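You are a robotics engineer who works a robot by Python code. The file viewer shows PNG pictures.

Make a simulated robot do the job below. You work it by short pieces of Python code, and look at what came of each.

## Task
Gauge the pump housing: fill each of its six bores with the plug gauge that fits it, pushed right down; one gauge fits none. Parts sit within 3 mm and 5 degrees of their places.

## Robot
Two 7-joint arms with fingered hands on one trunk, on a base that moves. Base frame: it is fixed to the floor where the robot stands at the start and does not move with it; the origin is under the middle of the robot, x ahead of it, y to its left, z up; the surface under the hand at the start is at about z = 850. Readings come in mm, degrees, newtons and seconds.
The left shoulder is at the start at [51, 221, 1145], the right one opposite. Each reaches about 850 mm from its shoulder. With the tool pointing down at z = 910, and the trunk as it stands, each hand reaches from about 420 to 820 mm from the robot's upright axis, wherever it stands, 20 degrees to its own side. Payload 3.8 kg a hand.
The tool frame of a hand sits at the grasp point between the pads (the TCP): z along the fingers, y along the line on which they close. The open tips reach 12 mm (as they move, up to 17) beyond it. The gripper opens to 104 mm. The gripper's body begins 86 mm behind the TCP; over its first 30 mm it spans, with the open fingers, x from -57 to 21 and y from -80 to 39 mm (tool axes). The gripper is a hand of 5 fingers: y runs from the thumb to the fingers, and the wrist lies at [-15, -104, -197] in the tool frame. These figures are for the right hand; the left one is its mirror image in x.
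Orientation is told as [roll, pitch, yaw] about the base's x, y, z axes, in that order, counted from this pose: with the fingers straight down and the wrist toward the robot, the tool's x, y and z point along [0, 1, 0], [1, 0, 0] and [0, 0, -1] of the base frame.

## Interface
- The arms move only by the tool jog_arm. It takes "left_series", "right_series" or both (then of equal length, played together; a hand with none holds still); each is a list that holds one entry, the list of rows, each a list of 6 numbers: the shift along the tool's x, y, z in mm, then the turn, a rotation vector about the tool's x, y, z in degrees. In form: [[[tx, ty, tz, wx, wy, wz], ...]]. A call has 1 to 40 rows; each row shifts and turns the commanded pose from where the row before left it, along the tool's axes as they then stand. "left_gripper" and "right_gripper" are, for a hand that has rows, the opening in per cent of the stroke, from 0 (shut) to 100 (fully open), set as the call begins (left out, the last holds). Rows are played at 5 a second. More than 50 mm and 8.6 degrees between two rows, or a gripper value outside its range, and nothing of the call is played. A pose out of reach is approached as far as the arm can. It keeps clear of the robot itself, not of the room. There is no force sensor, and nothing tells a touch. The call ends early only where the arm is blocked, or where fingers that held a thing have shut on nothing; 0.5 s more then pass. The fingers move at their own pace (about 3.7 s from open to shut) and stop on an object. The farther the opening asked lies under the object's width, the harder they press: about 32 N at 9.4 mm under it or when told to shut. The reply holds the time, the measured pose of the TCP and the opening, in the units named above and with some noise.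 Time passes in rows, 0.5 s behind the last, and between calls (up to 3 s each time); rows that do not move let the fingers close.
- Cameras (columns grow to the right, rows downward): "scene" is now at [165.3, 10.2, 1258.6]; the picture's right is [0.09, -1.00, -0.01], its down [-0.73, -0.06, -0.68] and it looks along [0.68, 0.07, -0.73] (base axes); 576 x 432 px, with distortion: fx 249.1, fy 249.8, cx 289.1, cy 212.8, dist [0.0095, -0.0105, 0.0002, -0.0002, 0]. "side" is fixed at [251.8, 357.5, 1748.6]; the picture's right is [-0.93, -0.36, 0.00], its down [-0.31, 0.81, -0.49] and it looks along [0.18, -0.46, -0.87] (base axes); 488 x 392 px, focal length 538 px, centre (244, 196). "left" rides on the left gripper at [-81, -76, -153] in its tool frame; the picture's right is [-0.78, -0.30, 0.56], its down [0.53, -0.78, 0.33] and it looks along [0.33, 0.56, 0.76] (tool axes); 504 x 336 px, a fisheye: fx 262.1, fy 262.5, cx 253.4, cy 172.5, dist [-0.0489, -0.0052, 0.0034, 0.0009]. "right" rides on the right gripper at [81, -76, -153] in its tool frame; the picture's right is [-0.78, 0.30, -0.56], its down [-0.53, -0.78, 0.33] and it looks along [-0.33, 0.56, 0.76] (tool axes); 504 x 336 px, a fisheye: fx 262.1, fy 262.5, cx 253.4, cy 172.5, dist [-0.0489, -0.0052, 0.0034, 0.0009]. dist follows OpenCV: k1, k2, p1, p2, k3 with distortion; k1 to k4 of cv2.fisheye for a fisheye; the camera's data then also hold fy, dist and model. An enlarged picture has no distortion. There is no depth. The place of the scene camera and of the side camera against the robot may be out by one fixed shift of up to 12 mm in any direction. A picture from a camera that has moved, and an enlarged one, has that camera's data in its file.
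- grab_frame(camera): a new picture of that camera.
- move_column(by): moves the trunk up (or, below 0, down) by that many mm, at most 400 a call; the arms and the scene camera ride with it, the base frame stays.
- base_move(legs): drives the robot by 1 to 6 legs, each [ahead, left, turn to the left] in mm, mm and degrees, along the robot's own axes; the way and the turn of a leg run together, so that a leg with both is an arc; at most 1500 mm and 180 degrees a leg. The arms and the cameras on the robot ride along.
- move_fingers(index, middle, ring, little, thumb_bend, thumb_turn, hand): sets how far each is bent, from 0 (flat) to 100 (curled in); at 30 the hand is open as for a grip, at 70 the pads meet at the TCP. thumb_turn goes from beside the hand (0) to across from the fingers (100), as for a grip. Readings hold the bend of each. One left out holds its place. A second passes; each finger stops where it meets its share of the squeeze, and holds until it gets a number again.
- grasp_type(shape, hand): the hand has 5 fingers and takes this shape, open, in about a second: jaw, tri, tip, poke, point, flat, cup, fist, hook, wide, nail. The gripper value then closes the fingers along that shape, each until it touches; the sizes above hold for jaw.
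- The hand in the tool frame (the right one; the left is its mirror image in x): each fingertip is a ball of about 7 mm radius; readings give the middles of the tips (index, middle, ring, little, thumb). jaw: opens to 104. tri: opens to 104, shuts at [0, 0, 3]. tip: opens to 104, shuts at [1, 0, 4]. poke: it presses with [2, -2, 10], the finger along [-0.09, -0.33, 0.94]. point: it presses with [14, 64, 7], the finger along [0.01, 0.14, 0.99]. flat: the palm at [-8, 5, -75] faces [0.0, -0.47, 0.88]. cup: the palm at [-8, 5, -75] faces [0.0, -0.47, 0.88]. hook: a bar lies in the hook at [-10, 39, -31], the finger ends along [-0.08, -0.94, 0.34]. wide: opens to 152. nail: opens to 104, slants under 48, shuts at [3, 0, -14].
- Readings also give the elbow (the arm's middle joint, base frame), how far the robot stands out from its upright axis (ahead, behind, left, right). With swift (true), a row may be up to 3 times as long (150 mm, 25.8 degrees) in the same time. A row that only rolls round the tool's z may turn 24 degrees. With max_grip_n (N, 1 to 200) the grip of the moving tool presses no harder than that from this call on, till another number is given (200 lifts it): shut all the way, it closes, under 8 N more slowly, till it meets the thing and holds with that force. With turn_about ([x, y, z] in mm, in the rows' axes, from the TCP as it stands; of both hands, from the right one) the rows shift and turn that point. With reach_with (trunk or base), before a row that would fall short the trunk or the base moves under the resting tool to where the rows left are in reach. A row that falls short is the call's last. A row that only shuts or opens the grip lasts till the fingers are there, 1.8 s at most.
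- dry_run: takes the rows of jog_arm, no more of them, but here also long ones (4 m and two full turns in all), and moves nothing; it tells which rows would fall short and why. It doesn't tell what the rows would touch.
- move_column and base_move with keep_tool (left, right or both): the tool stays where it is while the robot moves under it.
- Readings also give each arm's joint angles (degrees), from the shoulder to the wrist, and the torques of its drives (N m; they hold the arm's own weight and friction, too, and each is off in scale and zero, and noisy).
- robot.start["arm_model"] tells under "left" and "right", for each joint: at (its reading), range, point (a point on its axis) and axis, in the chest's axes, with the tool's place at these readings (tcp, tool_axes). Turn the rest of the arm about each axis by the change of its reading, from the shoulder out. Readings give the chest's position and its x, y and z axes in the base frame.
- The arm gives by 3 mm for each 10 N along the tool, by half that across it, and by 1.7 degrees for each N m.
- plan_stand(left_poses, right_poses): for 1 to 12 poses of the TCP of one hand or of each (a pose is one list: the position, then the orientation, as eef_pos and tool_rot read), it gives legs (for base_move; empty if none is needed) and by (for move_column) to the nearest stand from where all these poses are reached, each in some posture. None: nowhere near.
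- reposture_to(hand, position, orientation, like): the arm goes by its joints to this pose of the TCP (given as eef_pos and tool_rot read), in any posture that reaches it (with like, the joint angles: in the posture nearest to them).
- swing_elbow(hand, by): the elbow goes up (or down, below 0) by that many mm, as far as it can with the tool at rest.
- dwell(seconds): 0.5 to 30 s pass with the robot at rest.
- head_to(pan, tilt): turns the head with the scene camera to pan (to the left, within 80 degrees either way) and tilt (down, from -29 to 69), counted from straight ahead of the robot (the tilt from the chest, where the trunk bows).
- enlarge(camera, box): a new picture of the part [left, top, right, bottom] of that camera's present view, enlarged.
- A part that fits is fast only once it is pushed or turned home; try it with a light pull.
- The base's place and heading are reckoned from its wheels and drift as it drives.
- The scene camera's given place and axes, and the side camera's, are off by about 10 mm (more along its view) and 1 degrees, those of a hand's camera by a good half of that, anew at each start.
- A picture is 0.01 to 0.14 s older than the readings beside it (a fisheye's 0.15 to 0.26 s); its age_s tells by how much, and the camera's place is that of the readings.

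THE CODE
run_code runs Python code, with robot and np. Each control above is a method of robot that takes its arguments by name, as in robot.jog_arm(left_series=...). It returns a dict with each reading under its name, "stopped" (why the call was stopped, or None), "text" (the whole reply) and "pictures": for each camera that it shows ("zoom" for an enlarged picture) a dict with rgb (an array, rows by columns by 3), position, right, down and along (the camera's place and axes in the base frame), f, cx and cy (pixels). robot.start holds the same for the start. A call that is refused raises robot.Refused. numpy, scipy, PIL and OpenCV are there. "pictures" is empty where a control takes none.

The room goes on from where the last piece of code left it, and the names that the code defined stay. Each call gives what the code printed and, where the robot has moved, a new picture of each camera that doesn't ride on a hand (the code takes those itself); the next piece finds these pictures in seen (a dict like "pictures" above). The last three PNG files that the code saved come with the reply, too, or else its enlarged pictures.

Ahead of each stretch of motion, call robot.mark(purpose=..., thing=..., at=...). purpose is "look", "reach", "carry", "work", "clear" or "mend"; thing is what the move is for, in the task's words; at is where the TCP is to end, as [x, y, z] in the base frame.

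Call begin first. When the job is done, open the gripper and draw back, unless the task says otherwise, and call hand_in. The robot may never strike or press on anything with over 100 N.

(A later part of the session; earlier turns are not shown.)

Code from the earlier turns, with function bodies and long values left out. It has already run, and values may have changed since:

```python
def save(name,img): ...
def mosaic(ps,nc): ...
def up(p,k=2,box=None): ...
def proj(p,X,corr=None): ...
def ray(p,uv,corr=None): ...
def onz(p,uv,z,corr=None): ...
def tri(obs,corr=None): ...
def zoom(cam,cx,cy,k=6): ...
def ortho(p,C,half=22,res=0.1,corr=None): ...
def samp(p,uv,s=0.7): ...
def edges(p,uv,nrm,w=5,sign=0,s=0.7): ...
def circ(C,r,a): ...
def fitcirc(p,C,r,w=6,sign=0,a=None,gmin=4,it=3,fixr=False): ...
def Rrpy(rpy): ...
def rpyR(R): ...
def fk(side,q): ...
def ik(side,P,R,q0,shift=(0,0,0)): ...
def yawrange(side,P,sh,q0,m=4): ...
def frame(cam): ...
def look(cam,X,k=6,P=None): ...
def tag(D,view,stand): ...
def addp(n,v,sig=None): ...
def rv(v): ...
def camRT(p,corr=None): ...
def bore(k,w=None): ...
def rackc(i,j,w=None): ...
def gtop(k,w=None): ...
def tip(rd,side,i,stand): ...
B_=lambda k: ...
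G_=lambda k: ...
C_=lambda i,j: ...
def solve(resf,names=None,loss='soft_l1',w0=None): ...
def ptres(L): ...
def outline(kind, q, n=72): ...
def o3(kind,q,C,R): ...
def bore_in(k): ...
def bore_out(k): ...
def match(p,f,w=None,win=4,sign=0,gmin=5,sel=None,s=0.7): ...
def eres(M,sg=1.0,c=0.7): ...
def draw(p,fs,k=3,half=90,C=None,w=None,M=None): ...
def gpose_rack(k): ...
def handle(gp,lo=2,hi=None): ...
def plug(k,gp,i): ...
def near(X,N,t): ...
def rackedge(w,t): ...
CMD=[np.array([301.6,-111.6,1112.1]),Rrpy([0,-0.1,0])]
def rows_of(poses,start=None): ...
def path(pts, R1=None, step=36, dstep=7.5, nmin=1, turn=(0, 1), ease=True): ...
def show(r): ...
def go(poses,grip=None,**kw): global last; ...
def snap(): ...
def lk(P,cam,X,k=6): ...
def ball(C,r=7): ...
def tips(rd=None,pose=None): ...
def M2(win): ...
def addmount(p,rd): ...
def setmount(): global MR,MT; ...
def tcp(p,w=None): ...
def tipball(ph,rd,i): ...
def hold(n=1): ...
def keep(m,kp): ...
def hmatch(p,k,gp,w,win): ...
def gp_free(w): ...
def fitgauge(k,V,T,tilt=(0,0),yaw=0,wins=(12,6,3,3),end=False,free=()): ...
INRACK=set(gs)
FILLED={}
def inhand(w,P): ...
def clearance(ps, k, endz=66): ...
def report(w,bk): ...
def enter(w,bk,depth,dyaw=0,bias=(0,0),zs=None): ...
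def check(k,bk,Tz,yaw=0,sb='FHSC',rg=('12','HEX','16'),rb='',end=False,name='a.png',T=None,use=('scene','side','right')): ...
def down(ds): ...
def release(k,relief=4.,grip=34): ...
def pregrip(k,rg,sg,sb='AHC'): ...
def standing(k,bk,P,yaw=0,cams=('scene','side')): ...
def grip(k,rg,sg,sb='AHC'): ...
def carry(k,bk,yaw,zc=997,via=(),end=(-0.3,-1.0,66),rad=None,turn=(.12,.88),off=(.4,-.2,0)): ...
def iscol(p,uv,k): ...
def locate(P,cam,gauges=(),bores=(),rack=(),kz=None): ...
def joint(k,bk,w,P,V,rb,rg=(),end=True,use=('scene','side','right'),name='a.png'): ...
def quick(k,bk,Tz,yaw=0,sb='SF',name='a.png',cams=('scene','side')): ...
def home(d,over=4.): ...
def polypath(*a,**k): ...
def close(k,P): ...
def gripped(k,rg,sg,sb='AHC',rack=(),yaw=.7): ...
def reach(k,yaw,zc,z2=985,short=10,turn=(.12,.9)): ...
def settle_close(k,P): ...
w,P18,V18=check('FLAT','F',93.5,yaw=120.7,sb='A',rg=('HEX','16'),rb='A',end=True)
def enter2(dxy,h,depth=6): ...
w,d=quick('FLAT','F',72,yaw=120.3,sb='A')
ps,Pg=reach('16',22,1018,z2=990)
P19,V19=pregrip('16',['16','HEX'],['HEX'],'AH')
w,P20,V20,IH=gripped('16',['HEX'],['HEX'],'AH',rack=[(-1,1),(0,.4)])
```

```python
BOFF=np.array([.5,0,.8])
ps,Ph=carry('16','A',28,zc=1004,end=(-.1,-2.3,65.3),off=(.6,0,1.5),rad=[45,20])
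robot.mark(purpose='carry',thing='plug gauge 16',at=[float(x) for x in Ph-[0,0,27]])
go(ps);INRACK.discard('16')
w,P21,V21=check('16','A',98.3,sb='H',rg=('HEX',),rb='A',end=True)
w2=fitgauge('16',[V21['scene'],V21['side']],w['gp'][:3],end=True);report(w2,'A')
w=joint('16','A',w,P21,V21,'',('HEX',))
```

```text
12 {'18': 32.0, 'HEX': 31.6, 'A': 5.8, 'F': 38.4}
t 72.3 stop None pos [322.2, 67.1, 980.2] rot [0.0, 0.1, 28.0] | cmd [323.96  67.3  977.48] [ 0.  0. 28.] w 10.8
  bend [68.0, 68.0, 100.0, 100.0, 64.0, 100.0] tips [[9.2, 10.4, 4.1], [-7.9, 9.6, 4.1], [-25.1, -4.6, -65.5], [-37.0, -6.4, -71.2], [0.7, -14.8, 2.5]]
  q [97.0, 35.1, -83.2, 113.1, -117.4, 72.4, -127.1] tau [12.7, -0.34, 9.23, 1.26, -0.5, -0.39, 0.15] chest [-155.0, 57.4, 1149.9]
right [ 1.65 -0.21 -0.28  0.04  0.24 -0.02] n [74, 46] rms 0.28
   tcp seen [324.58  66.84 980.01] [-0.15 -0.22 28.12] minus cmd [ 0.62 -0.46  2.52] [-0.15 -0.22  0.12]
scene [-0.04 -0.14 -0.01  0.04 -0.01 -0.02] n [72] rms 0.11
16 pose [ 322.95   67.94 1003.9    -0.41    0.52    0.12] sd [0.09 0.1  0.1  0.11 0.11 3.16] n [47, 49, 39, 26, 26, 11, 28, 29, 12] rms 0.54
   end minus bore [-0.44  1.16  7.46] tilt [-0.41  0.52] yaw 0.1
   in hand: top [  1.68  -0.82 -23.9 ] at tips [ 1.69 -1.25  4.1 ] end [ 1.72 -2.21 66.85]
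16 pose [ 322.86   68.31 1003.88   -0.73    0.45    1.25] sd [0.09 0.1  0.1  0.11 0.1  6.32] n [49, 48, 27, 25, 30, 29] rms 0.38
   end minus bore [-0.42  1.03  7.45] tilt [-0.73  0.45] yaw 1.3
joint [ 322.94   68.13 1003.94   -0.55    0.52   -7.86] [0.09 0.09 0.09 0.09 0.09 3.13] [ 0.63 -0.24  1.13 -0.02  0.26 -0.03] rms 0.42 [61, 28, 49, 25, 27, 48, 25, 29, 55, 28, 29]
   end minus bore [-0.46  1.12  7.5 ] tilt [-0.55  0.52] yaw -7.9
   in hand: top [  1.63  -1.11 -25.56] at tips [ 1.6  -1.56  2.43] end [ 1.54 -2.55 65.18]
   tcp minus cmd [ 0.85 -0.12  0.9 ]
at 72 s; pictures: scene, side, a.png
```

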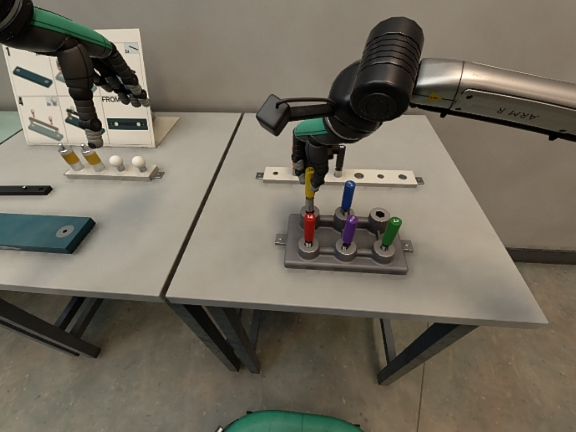

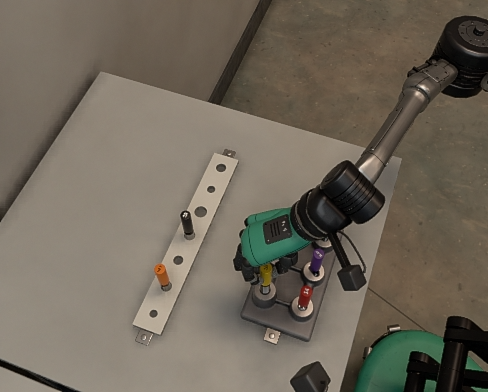

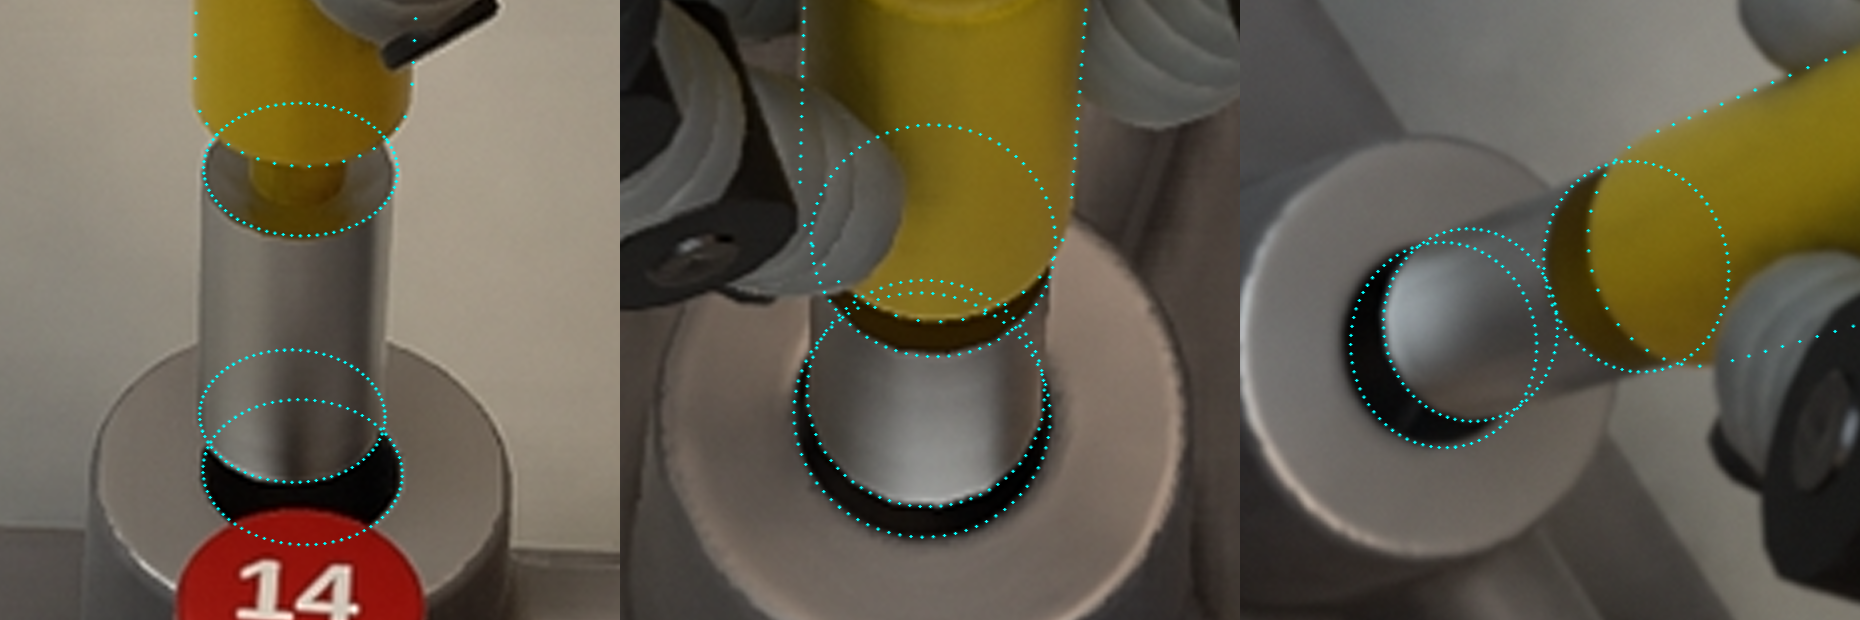

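```python
robot.mark(purpose='work',thing='plug gauge 16 into its bore',at=[float(x) for x in CMD[0]-[0,1.5,27]])
go(enter(w,'A',0)[:3])
w,P22,V22=check('16','A',93.3,sb='H',rg=('HEX',),rb='A',end=True)
w2=fitgauge('16',[V22['scene'],V22['side']],w['gp'][:3],end=True);E2=report(w2,'A')-bore('A')
w=joint('16','A',w,P22,V22,'',('HEX',),name='c.png');E=report(w,'A')-bore('A')
assert np.linalg.norm(E-E2)<.35 and np.linalg.norm(E[:2])<1.2 and E[2]>1.3
go(enter2(-(E[:2]+E2[:2])/2,E[2]))
w,d=quick('16','A',85,sb='H',name='b.png')
assert d>4.5
home(d)
w,d=quick('16','A',72,sb='H')
```

```text
t 73.4 stop None pos [322.1, 64.8, 974.1] rot [0.4, -0.5, 28.2] | cmd [323.83  65.56 972.49] [ 0.24 -0.72 28.  ] w 10.6
  bend [68.0, 68.0, 100.0, 100.0, 64.0, 100.0] tips [[9.2, 10.4, 4.1], [-7.9, 9.6, 4.1], [-25.1, -4.6, -65.5], [-37.0, -6.4, -71.2], [0.7, -14.8, 2.5]]
  q [96.3, 36.1, -83.6, 114.0, -118.6, 71.4, -126.6] tau [12.99, 0.43, 9.7, 1.23, -0.51, -0.42, 0.11] chest [-155.0, 57.5, 1149.9]
right [ 0.93 -0.09  0.48 -0.    0.04 -0.1 ] n [76, 45] rms 0.34
   tcp seen [324.18  65.2  972.62] [ 0.21 -0.81 28.08] minus cmd [ 0.36 -0.35  0.13] [-0.03 -0.09  0.08]
scene [-0.03 -0.12 -0.02  0.03 -0.   -0.01] n [72] rms 0.12
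16 pose [322.32  65.9  998.38  -0.1    0.13  -0.  ] sd [ 0.09  0.06  0.1   0.07  0.09 15.  ] n [49, 49, 54, 26, 26, 27, 17, 26, 23] rms 0.48
   end minus bore [-0.47 -0.39  1.94] tilt [-0.1   0.13] yaw -0.0
   in hand: top [  1.58  -0.95 -25.77] at tips [ 1.47 -1.43  2.22] end [ 1.21 -2.5  64.97]
16 pose [322.39  65.9  998.66  -0.06   0.12  -0.01] sd [ 0.09  0.09  0.1   0.09  0.11 15.  ] n [50, 48, 26, 26, 17, 25] rms 0.37
   end minus bore [-0.37 -0.33  2.22] tilt [-0.06  0.12] yaw -0.0
joint [322.39  65.87 998.65  -0.05   0.14  -0.  ] [ 0.08  0.07  0.1   0.07  0.09 15.  ] [ 1.14 -0.34  0.37 -0.02  0.09 -0.13] rms 0.34 [76, 28, 50, 26, 17, 48, 26, 26, 54, 27, 23]
   end minus bore [-0.41 -0.34  2.21] tilt [-0.05  0.14] yaw -0.0
   in hand: top [  1.65  -1.09 -25.68] at tips [ 1.59 -1.56  2.32] end [ 1.45 -2.61 65.07]
   tcp minus cmd [ 0.59 -0.4   0.49]
   end minus bore [-0.41 -0.34  2.21] tilt [-0.05  0.14] yaw -0.0
t 74.7 stop None pos [323.2, 66.4, 966.1] rot [0.4, -0.4, 28.2] | cmd [324.22  65.89 964.28] [ 0.24 -0.72 28.  ] w 10.9
  bend [67.0, 68.0, 100.0, 100.0, 64.0, 100.0] tips [[7.7, 10.6, 4.1], [-8.8, 9.9, 3.9], [-25.1, -4.6, -65.5], [-37.0, -6.4, -71.2], [-0.6, -14.2, 2.1]]
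  q [95.6, 36.0, -84.1, 113.8, -119.5, 70.7, -126.5] tau [12.94, 0.88, 9.42, 1.56, -0.66, -0.4, 0.1] chest [-155.0, 57.5, 1149.9]
scene [-0.04 -0.14 -0.02  0.04 -0.01 -0.02] n [72] rms 0.12
   end minus bore [ 0.06 -0.17 -5.28] tilt [0.21 0.79] yaw 0.0
   inliers 134 top over boss 85.46
t 76.0 stop None pos [322.6, 66.6, 953.1] rot [0.4, -0.8, 28.2] | cmd [324.22  65.89 946.87] [ 0.24 -0.72 28.  ] w 11.0
  bend [67.0, 68.0, 100.0, 100.0, 64.0, 100.0] tips [[7.7, 10.6, 4.1], [-8.8, 9.9, 3.9], [-25.1, -4.6, -65.5], [-37.0, -6.4, -71.2], [-0.6, -14.2, 2.1]]
  q [94.2, 36.0, -85.2, 113.9, -121.7, 69.4, -125.7] tau [9.87, 0.45, 6.0, 1.56, -0.25, 0.07, 0.09] chest [-156.3, 56.8, 1150.5]
scene [-0.03 -0.12 -0.02  0.03 -0.   -0.01] n [72] rms 0.12
   end minus bore [ -0.02  -0.1  -18.25] tilt [-0.58  0.61] yaw 0.0
   inliers 121 top over boss 72.49
at 76 s; pictures: scene, side, c.png, b.png, a.png
```

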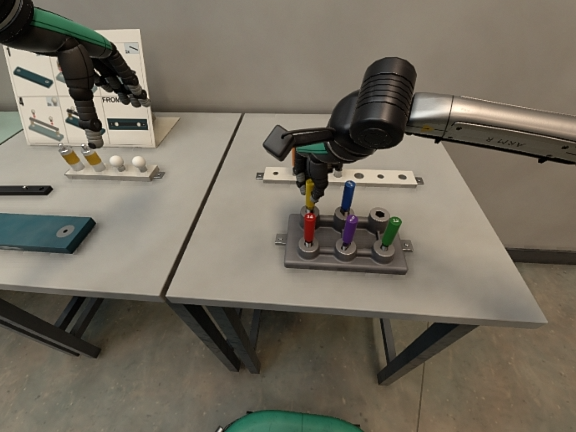

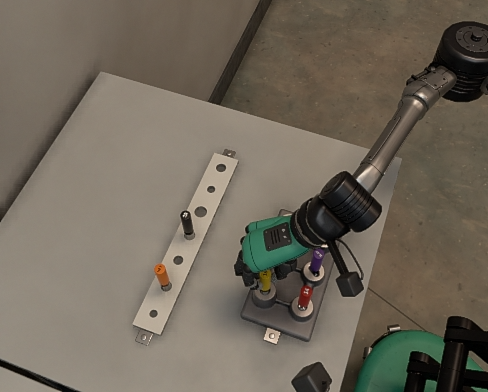

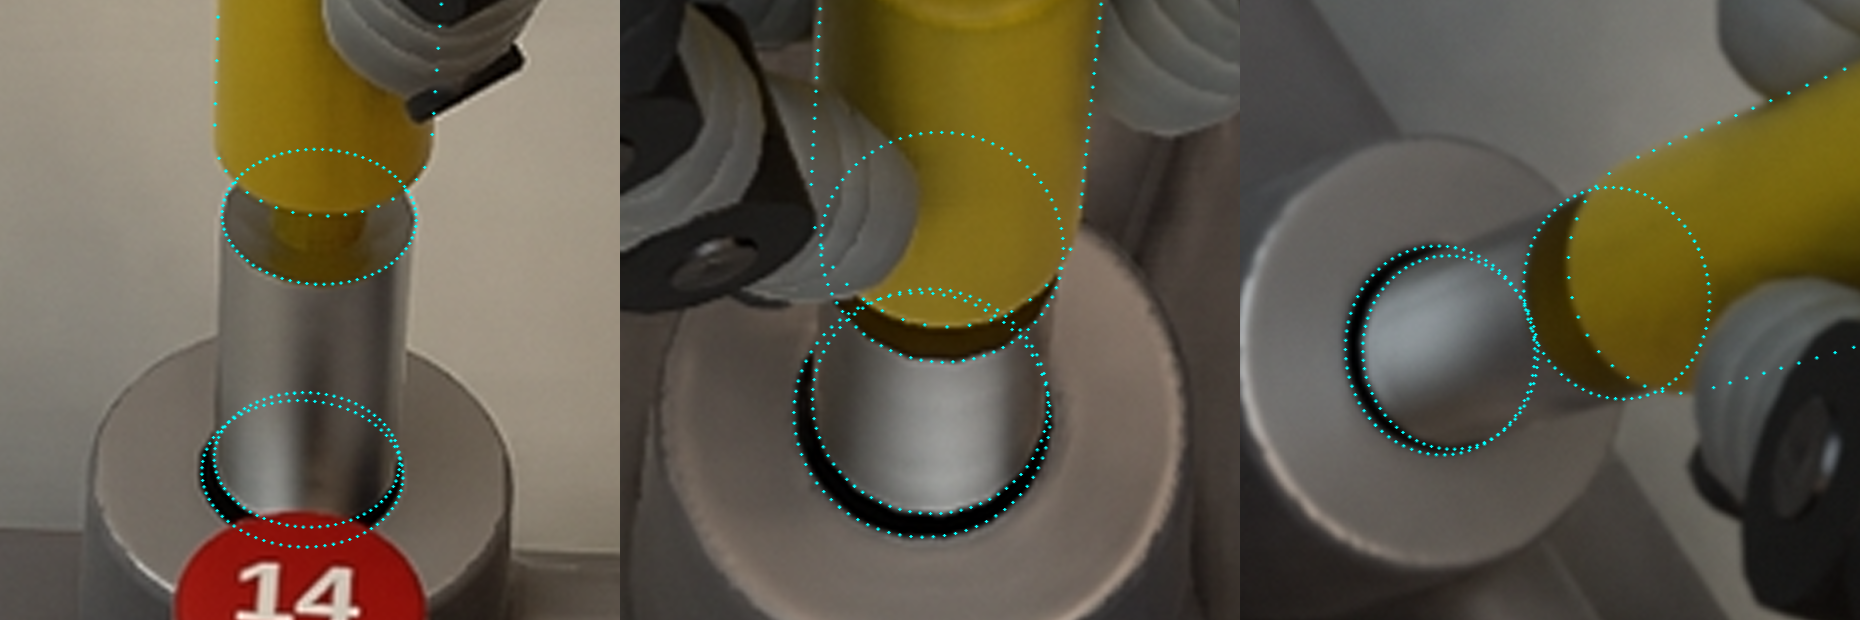

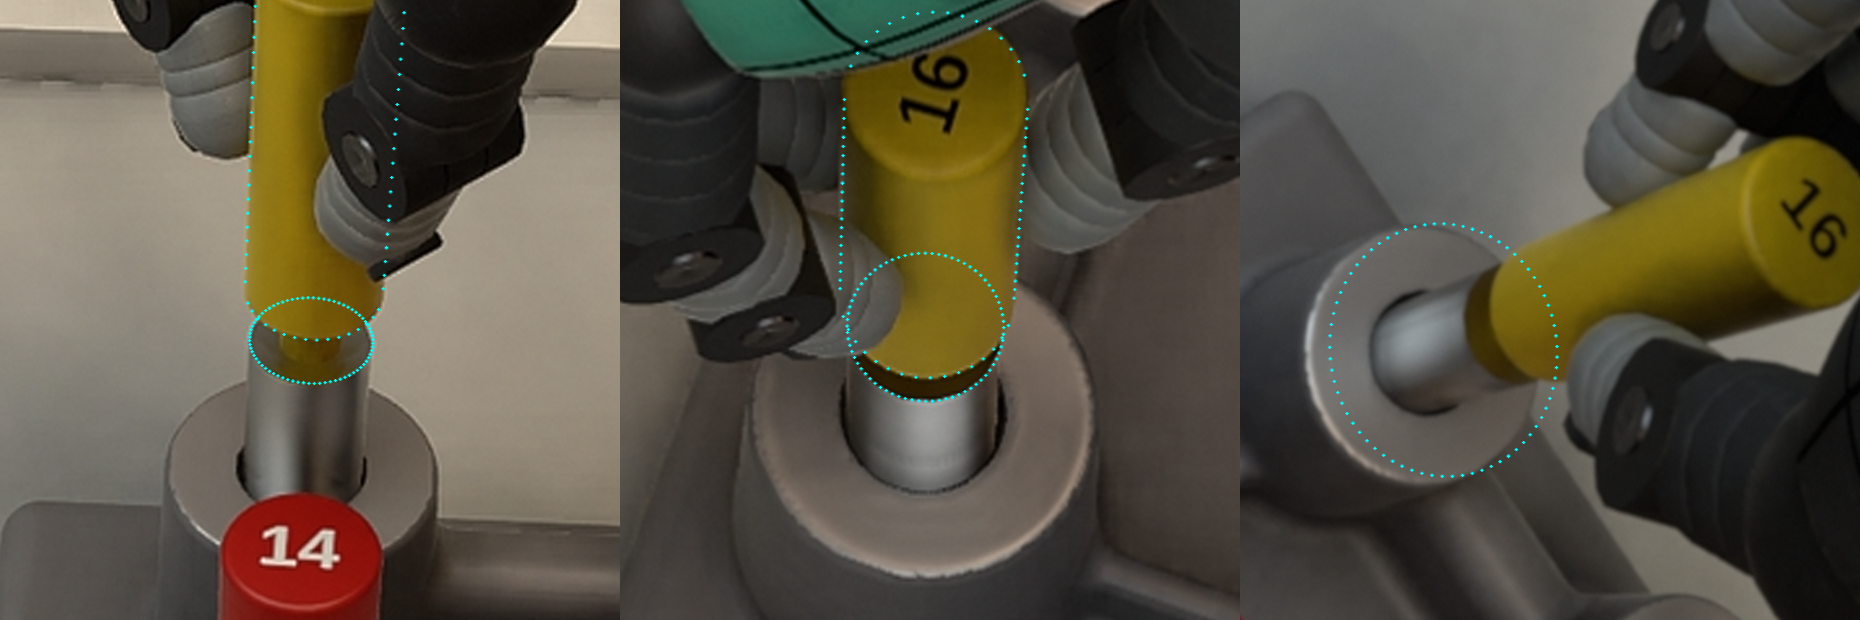

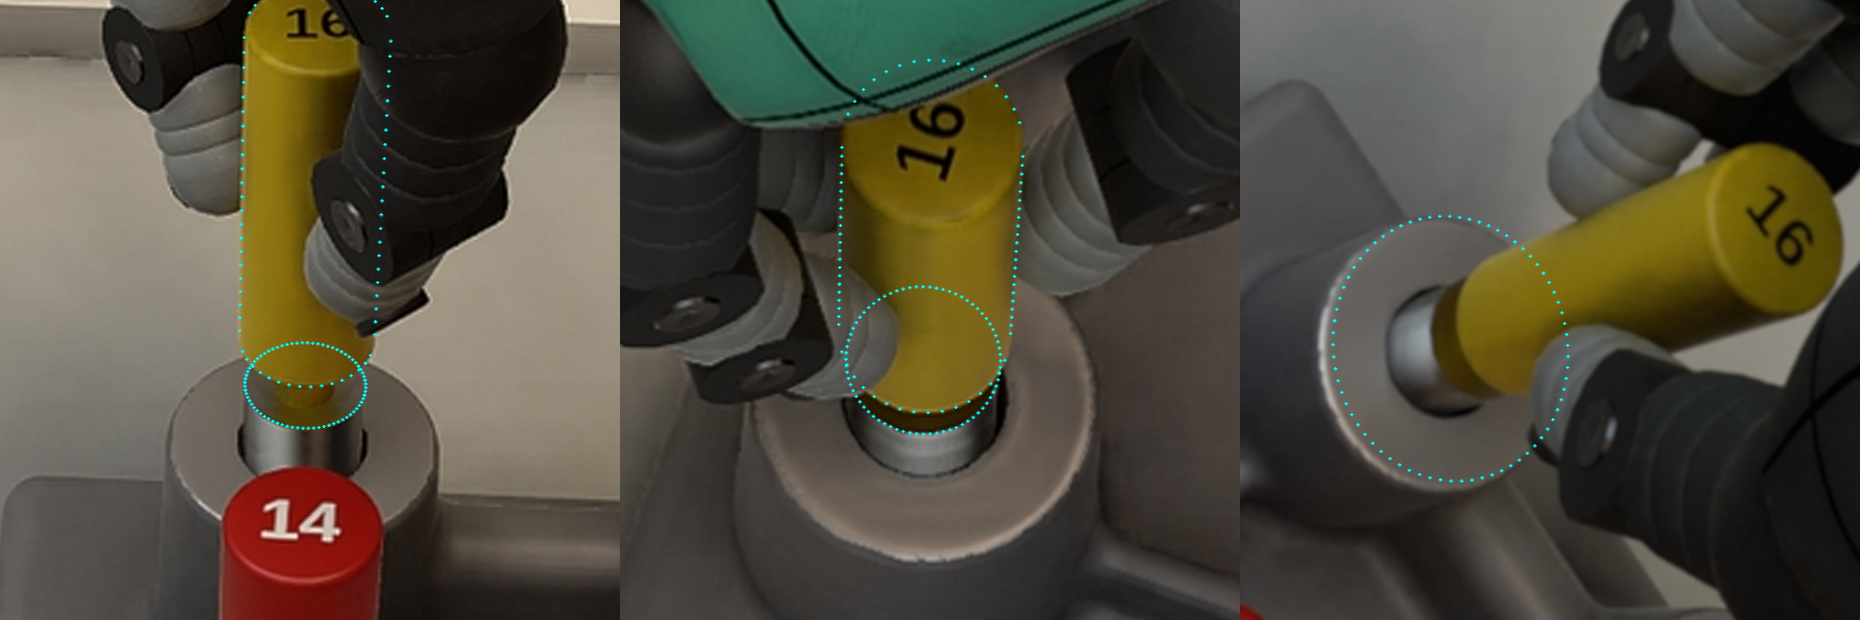

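```python
FILLED['A']='16';BOFF=np.array([.4,-.7,0])
release('16',4)
ps,Pg=reach('HEX',14,1018,z2=990)
robot.mark(purpose='reach',thing='plug gauge HEX',at=[float(x) for x in Pg])
go(ps)
P23,V23=pregrip('HEX',['HEX'],[],'H')
standing('16','A',P23)
settle_close('HEX',P23)
w,P24,V24,IH=gripped('HEX',[],['18'],'H',rack=[(-1,1),(0,.7)])
```

```text
t 77.0 stop None pos [322.8, 66.1, 952.7] rot [0.3, -0.6, 28.2] | cmd [324.22  65.89 950.87] [ 0.24 -0.72 28.  ] w 27.9
  bend [59.0, 59.0, 100.0, 100.0, 58.0, 100.0] tips [[8.5, 20.3, 4.4], [-8.9, 21.2, 3.9], [-25.3, -5.6, -63.9], [-37.3, -6.9, -70.4], [-0.2, -24.8, 3.1]]
  q [94.3, 36.1, -85.2, 113.9, -121.4, 69.6, -125.9] tau [12.56, 0.46, 9.39, 1.6, -0.58, -0.32, 0.11] chest [-152.9, 56.1, 1149.8]
13 [[324.0, 66.0, 956.0, 28.0], [324.0, 66.0, 971.0, 28.0], [324.0, 66.0, 994.0, 27.0], [345.0, 71.0, 1011.0, 25.0], [376.0, 79.0, 1009.0, 23.0], [406.0, 86.0, 1004.0, 21.0], [436.0, 94.0, 999.0, 19.0], [466.0, 101.0, 990.0, 17.0], [487.0, 106.0, 969.0, 15.0], [487.0, 106.0, 947.0, 14.0], [487.0, 106.0, 933.0, 14.0], [487.0, 106.0, 929.0, 14.0], [487.0, 106.0, 929.0, 14.0]]
t 79.9 stop None pos [486.5, 106.5, 930.2] rot [-0.1, 0.0, 14.0] | cmd [487.45 106.26 928.92] [ 0.  0. 14.] w 35.0
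  bend [56.0, 57.0, 95.0, 96.0, 56.0, 100.0] tips [[9.5, 24.6, 3.7], [-8.7, 23.2, 3.9], [-24.6, -6.6, -55.0], [-37.6, -7.8, -61.8], [-0.1, -25.7, 3.0]]
  q [94.5, 10.0, -87.0, 65.4, -120.7, 63.7, -132.6] tau [16.31, 0.38, 7.95, 2.38, -0.53, -0.49, 0.13] chest [-152.8, 56.2, 1149.8]
right [ 2.39 -1.99 -0.52  0.15  0.22 -0.06] n [76] rms 0.39
   tcp seen [488.93 105.58 931.64] [-0.19 -0.35 13.98] minus cmd [ 1.49 -0.68  2.72] [-0.19 -0.35 -0.02]
scene [-0.03 -0.13 -0.02  0.03 -0.   -0.01] n [72] rms 0.11
   handle top in tool frame [  0.51  -0.39 -11.28]
16 pose [322.51  66.26 977.99   0.03   0.     0.65] sd [0.08 0.07 0.09 0.11 0.12 4.38] n [76, 73, 26, 27] rms 0.36
   top over the boss 72.31
last step [ -0.92  -0.06 -12.72]
t 80.7 stop None pos [484.4, 107.0, 918.0] rot [-0.1, -0.1, 14.0] | cmd [486.53 106.2  916.2 ] [ 0.  0. 14.] w 27.8
  bend [59.0, 59.0, 95.0, 96.0, 60.0, 100.0] tips [[8.7, 21.1, 3.9], [-8.4, 22.0, 3.9], [-24.6, -6.6, -55.0], [-35.9, -7.7, -61.7], [-0.4, -21.7, 3.5]]
  q [93.5, 10.1, -87.7, 65.6, -121.6, 62.6, -131.8] tau [16.44, 0.6, 7.98, 2.21, -0.39, -0.37, 0.1] chest [-152.8, 56.1, 1149.8]
t 82.2 stop None pos [484.6, 106.8, 918.0] rot [-0.1, -0.1, 14.0] | cmd [486.53 106.2  916.2 ] [ 0.  0. 14.] w 10.1
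  bend [68.0, 67.0, 98.0, 99.0, 65.0, 100.0] tips [[9.6, 9.5, 4.2], [-9.5, 10.8, 4.1], [-24.7, -7.7, -60.2], [-36.3, -8.0, -66.1], [-0.1, -13.3, 2.2]]
  q [93.5, 10.1, -87.7, 65.6, -121.6, 62.6, -131.8] tau [16.68, 0.13, 8.27, 2.03, -0.41, -0.38, 0.1] chest [-152.8, 56.1, 1149.8]
right [ 0.71  0.93  0.75 -0.11  0.09 -0.08] n [31, 49] rms 0.13
   tcp seen [486.78 105.64 916.62] [-0.13 -0.16 13.99] minus cmd [ 0.25 -0.56  0.42] [-0.13 -0.16 -0.01]
scene [-0.04 -0.31  0.28  0.02  0.02  0.01] n [75, 72] rms 0.18
HEX pose [485.84 106.86 943.57  -0.98  -0.04   0.59] sd [0.1  0.08 0.13 0.12 0.12 1.87] n [40, 44, 57, 36, 32, 24] rms 0.51
   in hand: top [  1.35  -0.54 -26.95] at tips [ 0.95 -0.72  1.05] end [ 0.05 -1.11 63.8 ]
   moved [-2.52  0.87  0.64]
at 82 s; pictures: scene, side, a.png, b.png
```

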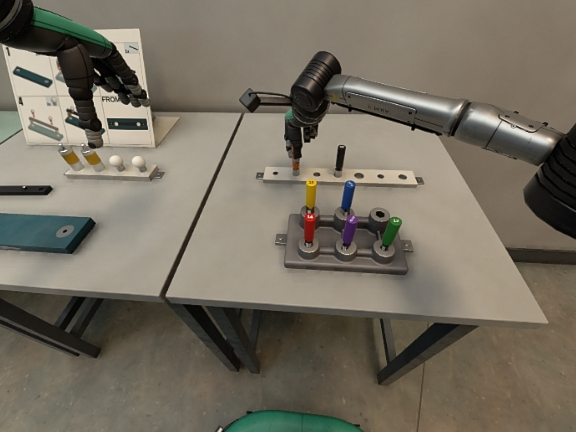

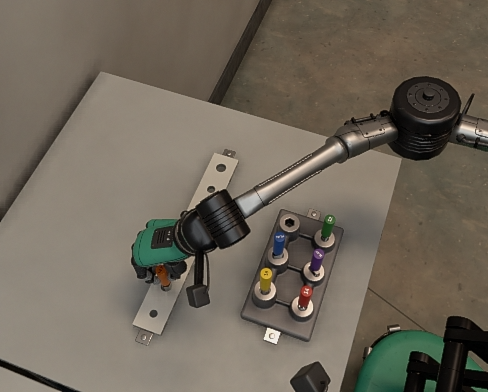

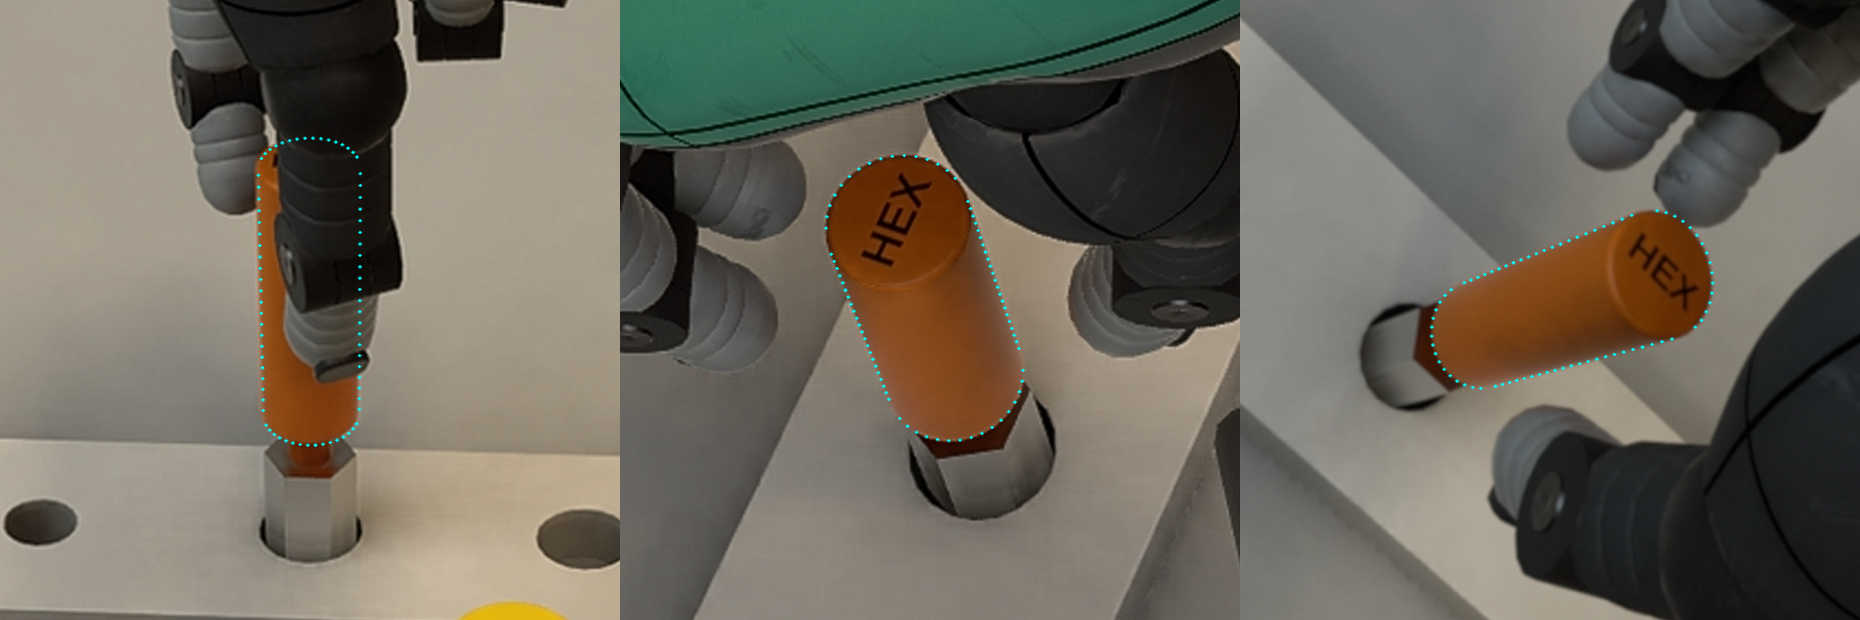

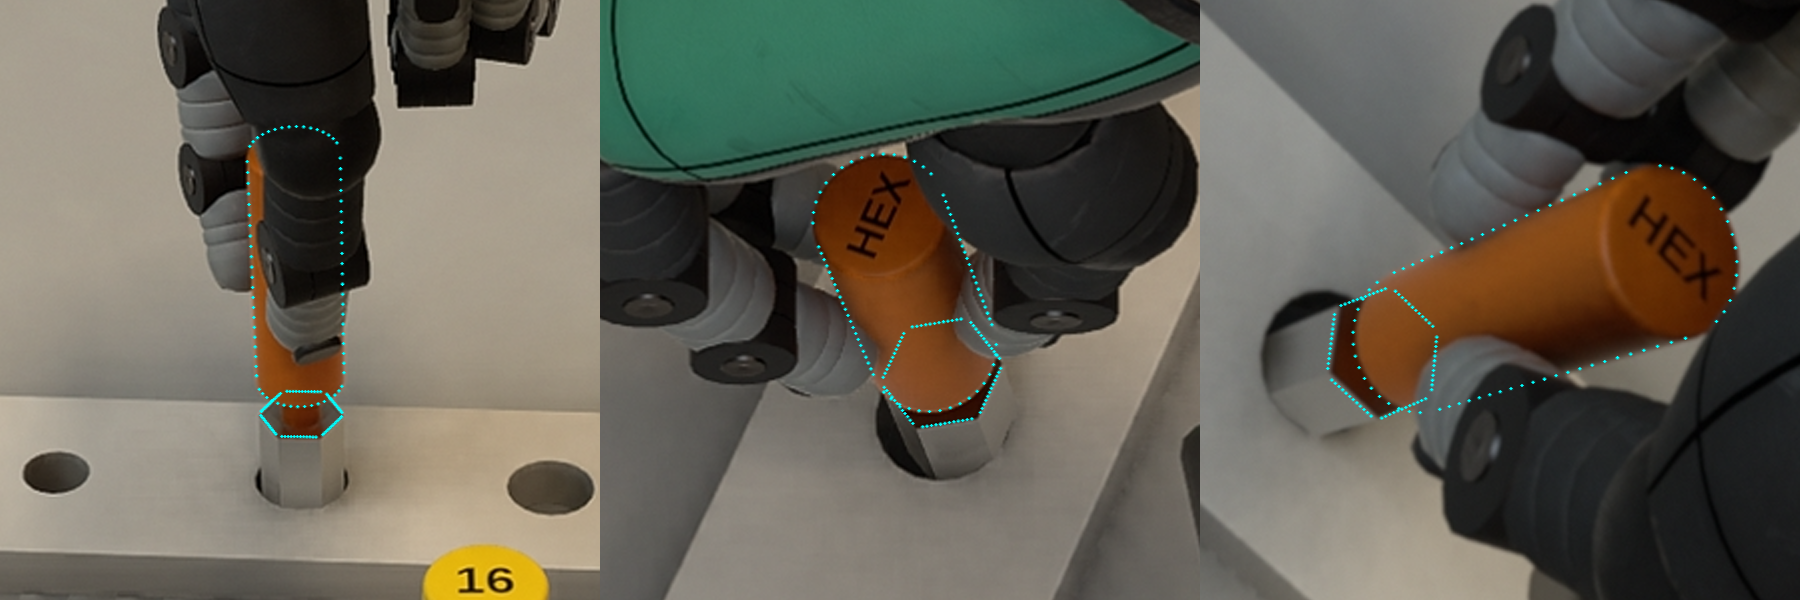

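```python
BOFF=np.array([.6,.2,.8])
ps,Ph=carry('HEX','H',14+15.7-.3,zc=1003,via=[(395,-25,1005)],end=(.6,-2.2,64.2),off=(.6,.2,1.),rad=[45,30,20])
robot.mark(purpose='carry',thing='plug gauge HEX',at=[float(x) for x in Ph-[0,0,27]])
go(ps);INRACK.discard('HEX')
w,P25,V25=check('HEX','H',98.8,yaw=15.7,sb='H',rg=('18',),rb='H',end=True)
w2=fitgauge('HEX',[V25['scene'],V25['side']],w['gp'][:3],yaw=15.7,end=True);report(w2,'H')
w=joint('HEX','H',w,P25,V25,'',())
```

```text
14 {'F': 36.8, 'H': 5.2, 'F+': 37.6}
t 85.5 stop None pos [325.3, -65.0, 979.4] rot [0.2, 0.1, 29.6] | cmd [325.75 -65.09 976.88] [ 0.   0.  29.4] w 10.6
  bend [68.0, 68.0, 100.0, 100.0, 64.0, 100.0] tips [[9.2, 10.3, 3.9], [-7.9, 11.4, 3.6], [-25.2, -5.2, -64.5], [-36.8, -4.6, -70.3], [0.3, -14.1, 2.5]]
  q [93.7, 59.5, -79.5, 120.8, -108.7, 65.6, -145.2] tau [11.48, 0.18, 9.21, 0.9, -0.33, -0.54, 0.13] chest [-152.8, 56.0, 1149.8]
right [ 0.04 -0.41  0.26  0.05 -0.04 -0.04] n [76, 43] rms 0.30
   tcp seen [326.5  -65.14 977.56] [ 0.14  0.   29.52] minus cmd [ 0.75 -0.05  0.68] [0.14 0.   0.12]
scene [ 0.   -0.12  0.04  0.03 -0.   -0.01] n [51] rms 0.15
HEX pose [ 325.33  -64.7  1004.15   -1.08    0.3    16.02] sd [0.07 0.06 0.08 0.07 0.08 1.4 ] n [62, 61, 52, 24, 24, 24, 23, 24, 23] rms 0.40
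   end minus bore [ 0.72 -0.97  7.72] tilt [-1.08  0.3 ] yaw 16.0
   in hand: top [  1.02  -0.81 -26.58] at tips [ 0.57 -1.19  1.41] end [-0.45 -2.05 64.16]
HEX pose [ 325.3   -64.82 1004.07   -1.02    0.05   16.33] sd [0.07 0.07 0.09 0.08 0.09 1.49] n [62, 61, 24, 24, 22, 24] rms 0.30
   end minus bore [ 1.08 -1.    7.64] tilt [-1.02  0.05] yaw 16.3
joint [ 325.36  -64.77 1004.12   -1.07    0.26   16.36] [0.07 0.07 0.09 0.07 0.08 1.26] [ 0.06 -0.13  0.5   0.09  0.    0.04] rms 0.36 [24, 63, 24, 22, 62, 24, 24, 53, 24, 24]
   end minus bore [ 0.8  -1.02  7.69] tilt [-1.07  0.26] yaw 16.4
   in hand: top [  1.21  -0.84 -26.73] at tips [ 0.74 -1.25  1.26] end [-0.32 -2.16 64.  ]
   tcp minus cmd [ 0.93 -0.24  0.5 ]
at 85 s; pictures: scene, side, a.png
```

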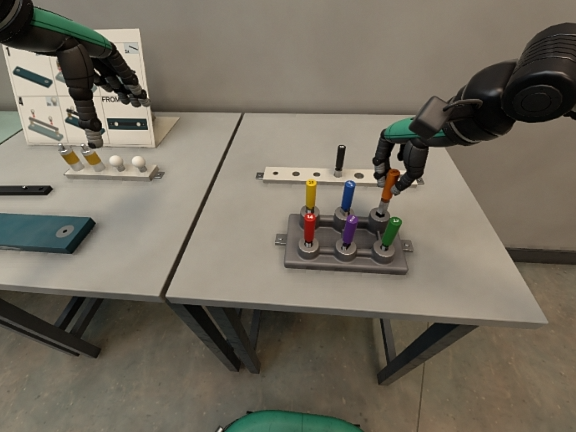

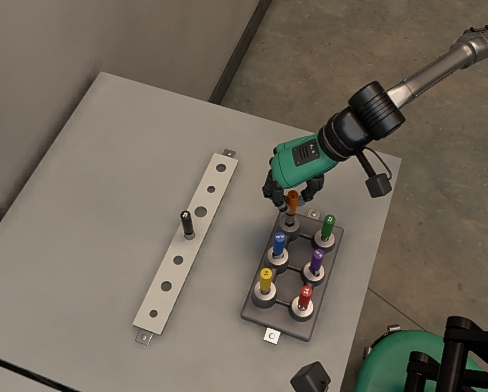

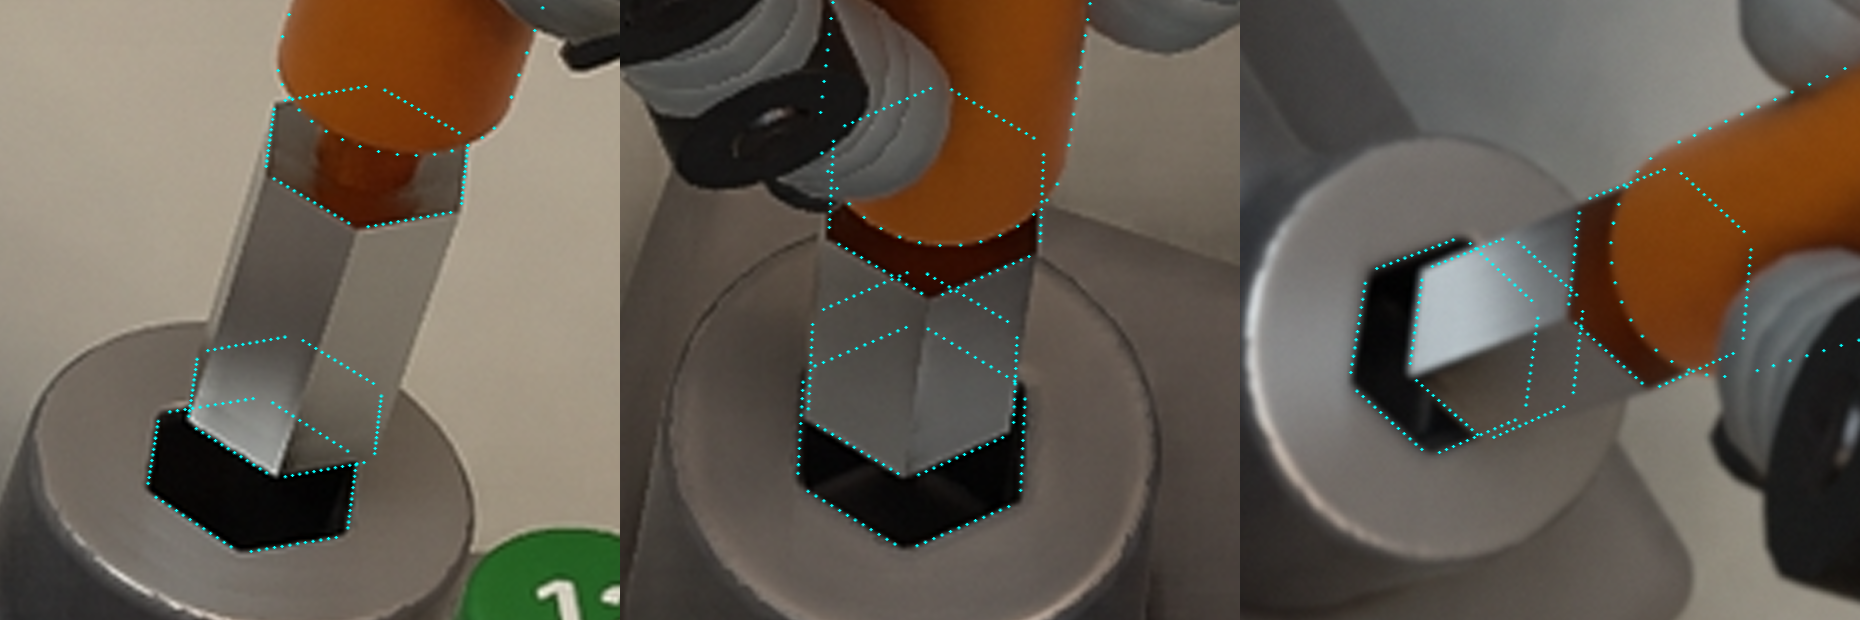

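```python
robot.mark(purpose='work',thing='plug gauge HEX into its bore',at=[float(x) for x in CMD[0]-[1,0,27]])
go(enter(w,'H',0,dyaw=-.4)[:3])
w,P26,V26=check('HEX','H',93.3,yaw=15.7,sb='H',rg=('18',),rb='H',end=True)
w2=fitgauge('HEX',[V26['scene'],V26['side']],w['gp'][:3],yaw=15.7,end=True);E2=report(w2,'H')-bore('H')
w=joint('HEX','H',w,P26,V26,'',(),name='c.png');E=report(w,'H')-bore('H')
assert np.linalg.norm(E-E2)<.35 and np.linalg.norm(E[:2])<1.2 and E[2]>1.3 and abs(w['gp'][5]-15.7)<2.5
go(enter2(-(E[:2]+E2[:2])/2,E[2]))
w,d=quick('HEX','H',85,yaw=15.7,sb='H',name='b.png')
assert d>4.5
home(d)
w,d=quick('HEX','H',72,yaw=15.7,sb='H')
```

```text
t 86.4 stop None pos [323.8, -64.1, 974.5] rot [0.8, -0.7, 29.1] | cmd [324.66 -65.26 971.71] [ 0.8  -0.75 28.99] w 10.5
  bend [68.0, 67.0, 100.0, 100.0, 65.0, 100.0] tips [[9.2, 10.3, 3.9], [-7.9, 11.4, 3.6], [-25.2, -5.2, -64.5], [-36.8, -4.6, -70.3], [-0.3, -12.7, 1.5]]
  q [92.8, 60.3, -79.6, 121.5, -109.8, 64.1, -144.2] tau [11.51, 0.89, 9.33, 1.15, -0.31, -0.55, 0.16] chest [-152.8, 56.0, 1149.8]
right [ 1.53  0.21  0.39 -0.04  0.14 -0.12] n [76, 37] rms 0.35
   tcp seen [325.45 -64.29 972.66] [ 0.7  -0.91 29.13] minus cmd [0.79 0.96 0.95] [-0.1  -0.16  0.13]
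scene [-0.   -0.11  0.05  0.03 -0.01 -0.01] n [48] rms 0.25
HEX pose [324.92 -64.17 998.99  -0.33   0.2   16.03] sd [0.07 0.06 0.08 0.07 0.07 1.28] n [62, 61, 52, 24, 24, 24, 24, 24, 24] rms 0.40
   end minus bore [0.47 0.75 2.56] tilt [-0.33  0.2 ] yaw 16.0
   in hand: top [  0.69   0.01 -26.33] at tips [ 0.25 -0.6   1.66] end [-0.73 -1.96 64.39]
HEX pose [324.92 -64.25 999.    -0.28   0.02  16.24] sd [0.07 0.08 0.09 0.08 0.09 1.49] n [62, 61, 24, 24, 24, 23] rms 0.31
   end minus bore [0.74 0.74 2.56] tilt [-0.28  0.02] yaw 16.2
joint [324.94 -64.23 999.01  -0.3    0.13  16.05] [0.07 0.07 0.09 0.07 0.07 1.13] [ 1.67  0.25  0.32 -0.03  0.17 -0.03] rms 0.33 [24, 61, 24, 24, 61, 24, 24, 52, 24, 24]
   end minus bore [0.59 0.73 2.57] tilt [-0.3   0.13] yaw 16.0
   in hand: top [  0.76  -0.01 -26.19] at tips [ 0.31 -0.61  1.8 ] end [-0.71 -1.96 64.53]
   tcp minus cmd [0.89 0.87 1.11]
   end minus bore [0.59 0.73 2.57] tilt [-0.3   0.13] yaw 16.0
t 87.9 stop None pos [323.5, -65.7, 965.9] rot [0.8, -0.7, 29.1] | cmd [323.99 -65.99 963.13] [ 0.8  -0.75 28.99] w 10.5
  bend [68.0, 67.0, 100.0, 100.0, 64.0, 100.0] tips [[9.2, 10.3, 3.9], [-8.6, 11.3, 3.5], [-25.2, -5.2, -64.5], [-36.8, -4.6, -70.3], [0.7, -14.1, 2.0]]
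  q [91.8, 60.6, -80.1, 121.7, -110.9, 63.1, -144.0] tau [10.95, 0.27, 8.92, 1.48, -0.36, -0.7, 0.08] chest [-152.8, 56.0, 1149.8]
scene [ 0.02 -0.13  0.04  0.04  0.   -0.01] n [36] rms 0.29
   end minus bore [-0.64  0.36 -6.  ] tilt [0.36 0.32] yaw 15.9
   inliers 167 top over boss 84.76
t 89.2 stop None pos [324.0, -65.6, 952.2] rot [0.8, -1.0, 29.1] | cmd [323.99 -65.99 946.43] [ 0.8  -0.75 28.99] w 10.9
  bend [68.0, 68.0, 100.0, 100.0, 64.0, 100.0] tips [[9.2, 10.3, 3.9], [-8.8, 9.8, 4.0], [-25.2, -5.2, -64.5], [-36.8, -4.6, -70.3], [-0.5, -14.2, 2.2]]
  q [90.3, 60.7, -80.9, 121.8, -113.0, 61.6, -143.5] tau [8.28, 0.64, 6.35, 0.87, -0.19, -0.04, 0.14] chest [-153.4, 56.2, 1149.9]
scene [ 0.   -0.14  0.05  0.04 -0.01 -0.01] n [41] rms 0.31
   end minus bore [ -0.41   0.29 -18.36] tilt [-0.    0.05] yaw 16.4
   inliers 159 top over boss 72.40
at 89 s; pictures: scene, side, c.png, b.png, a.png
```

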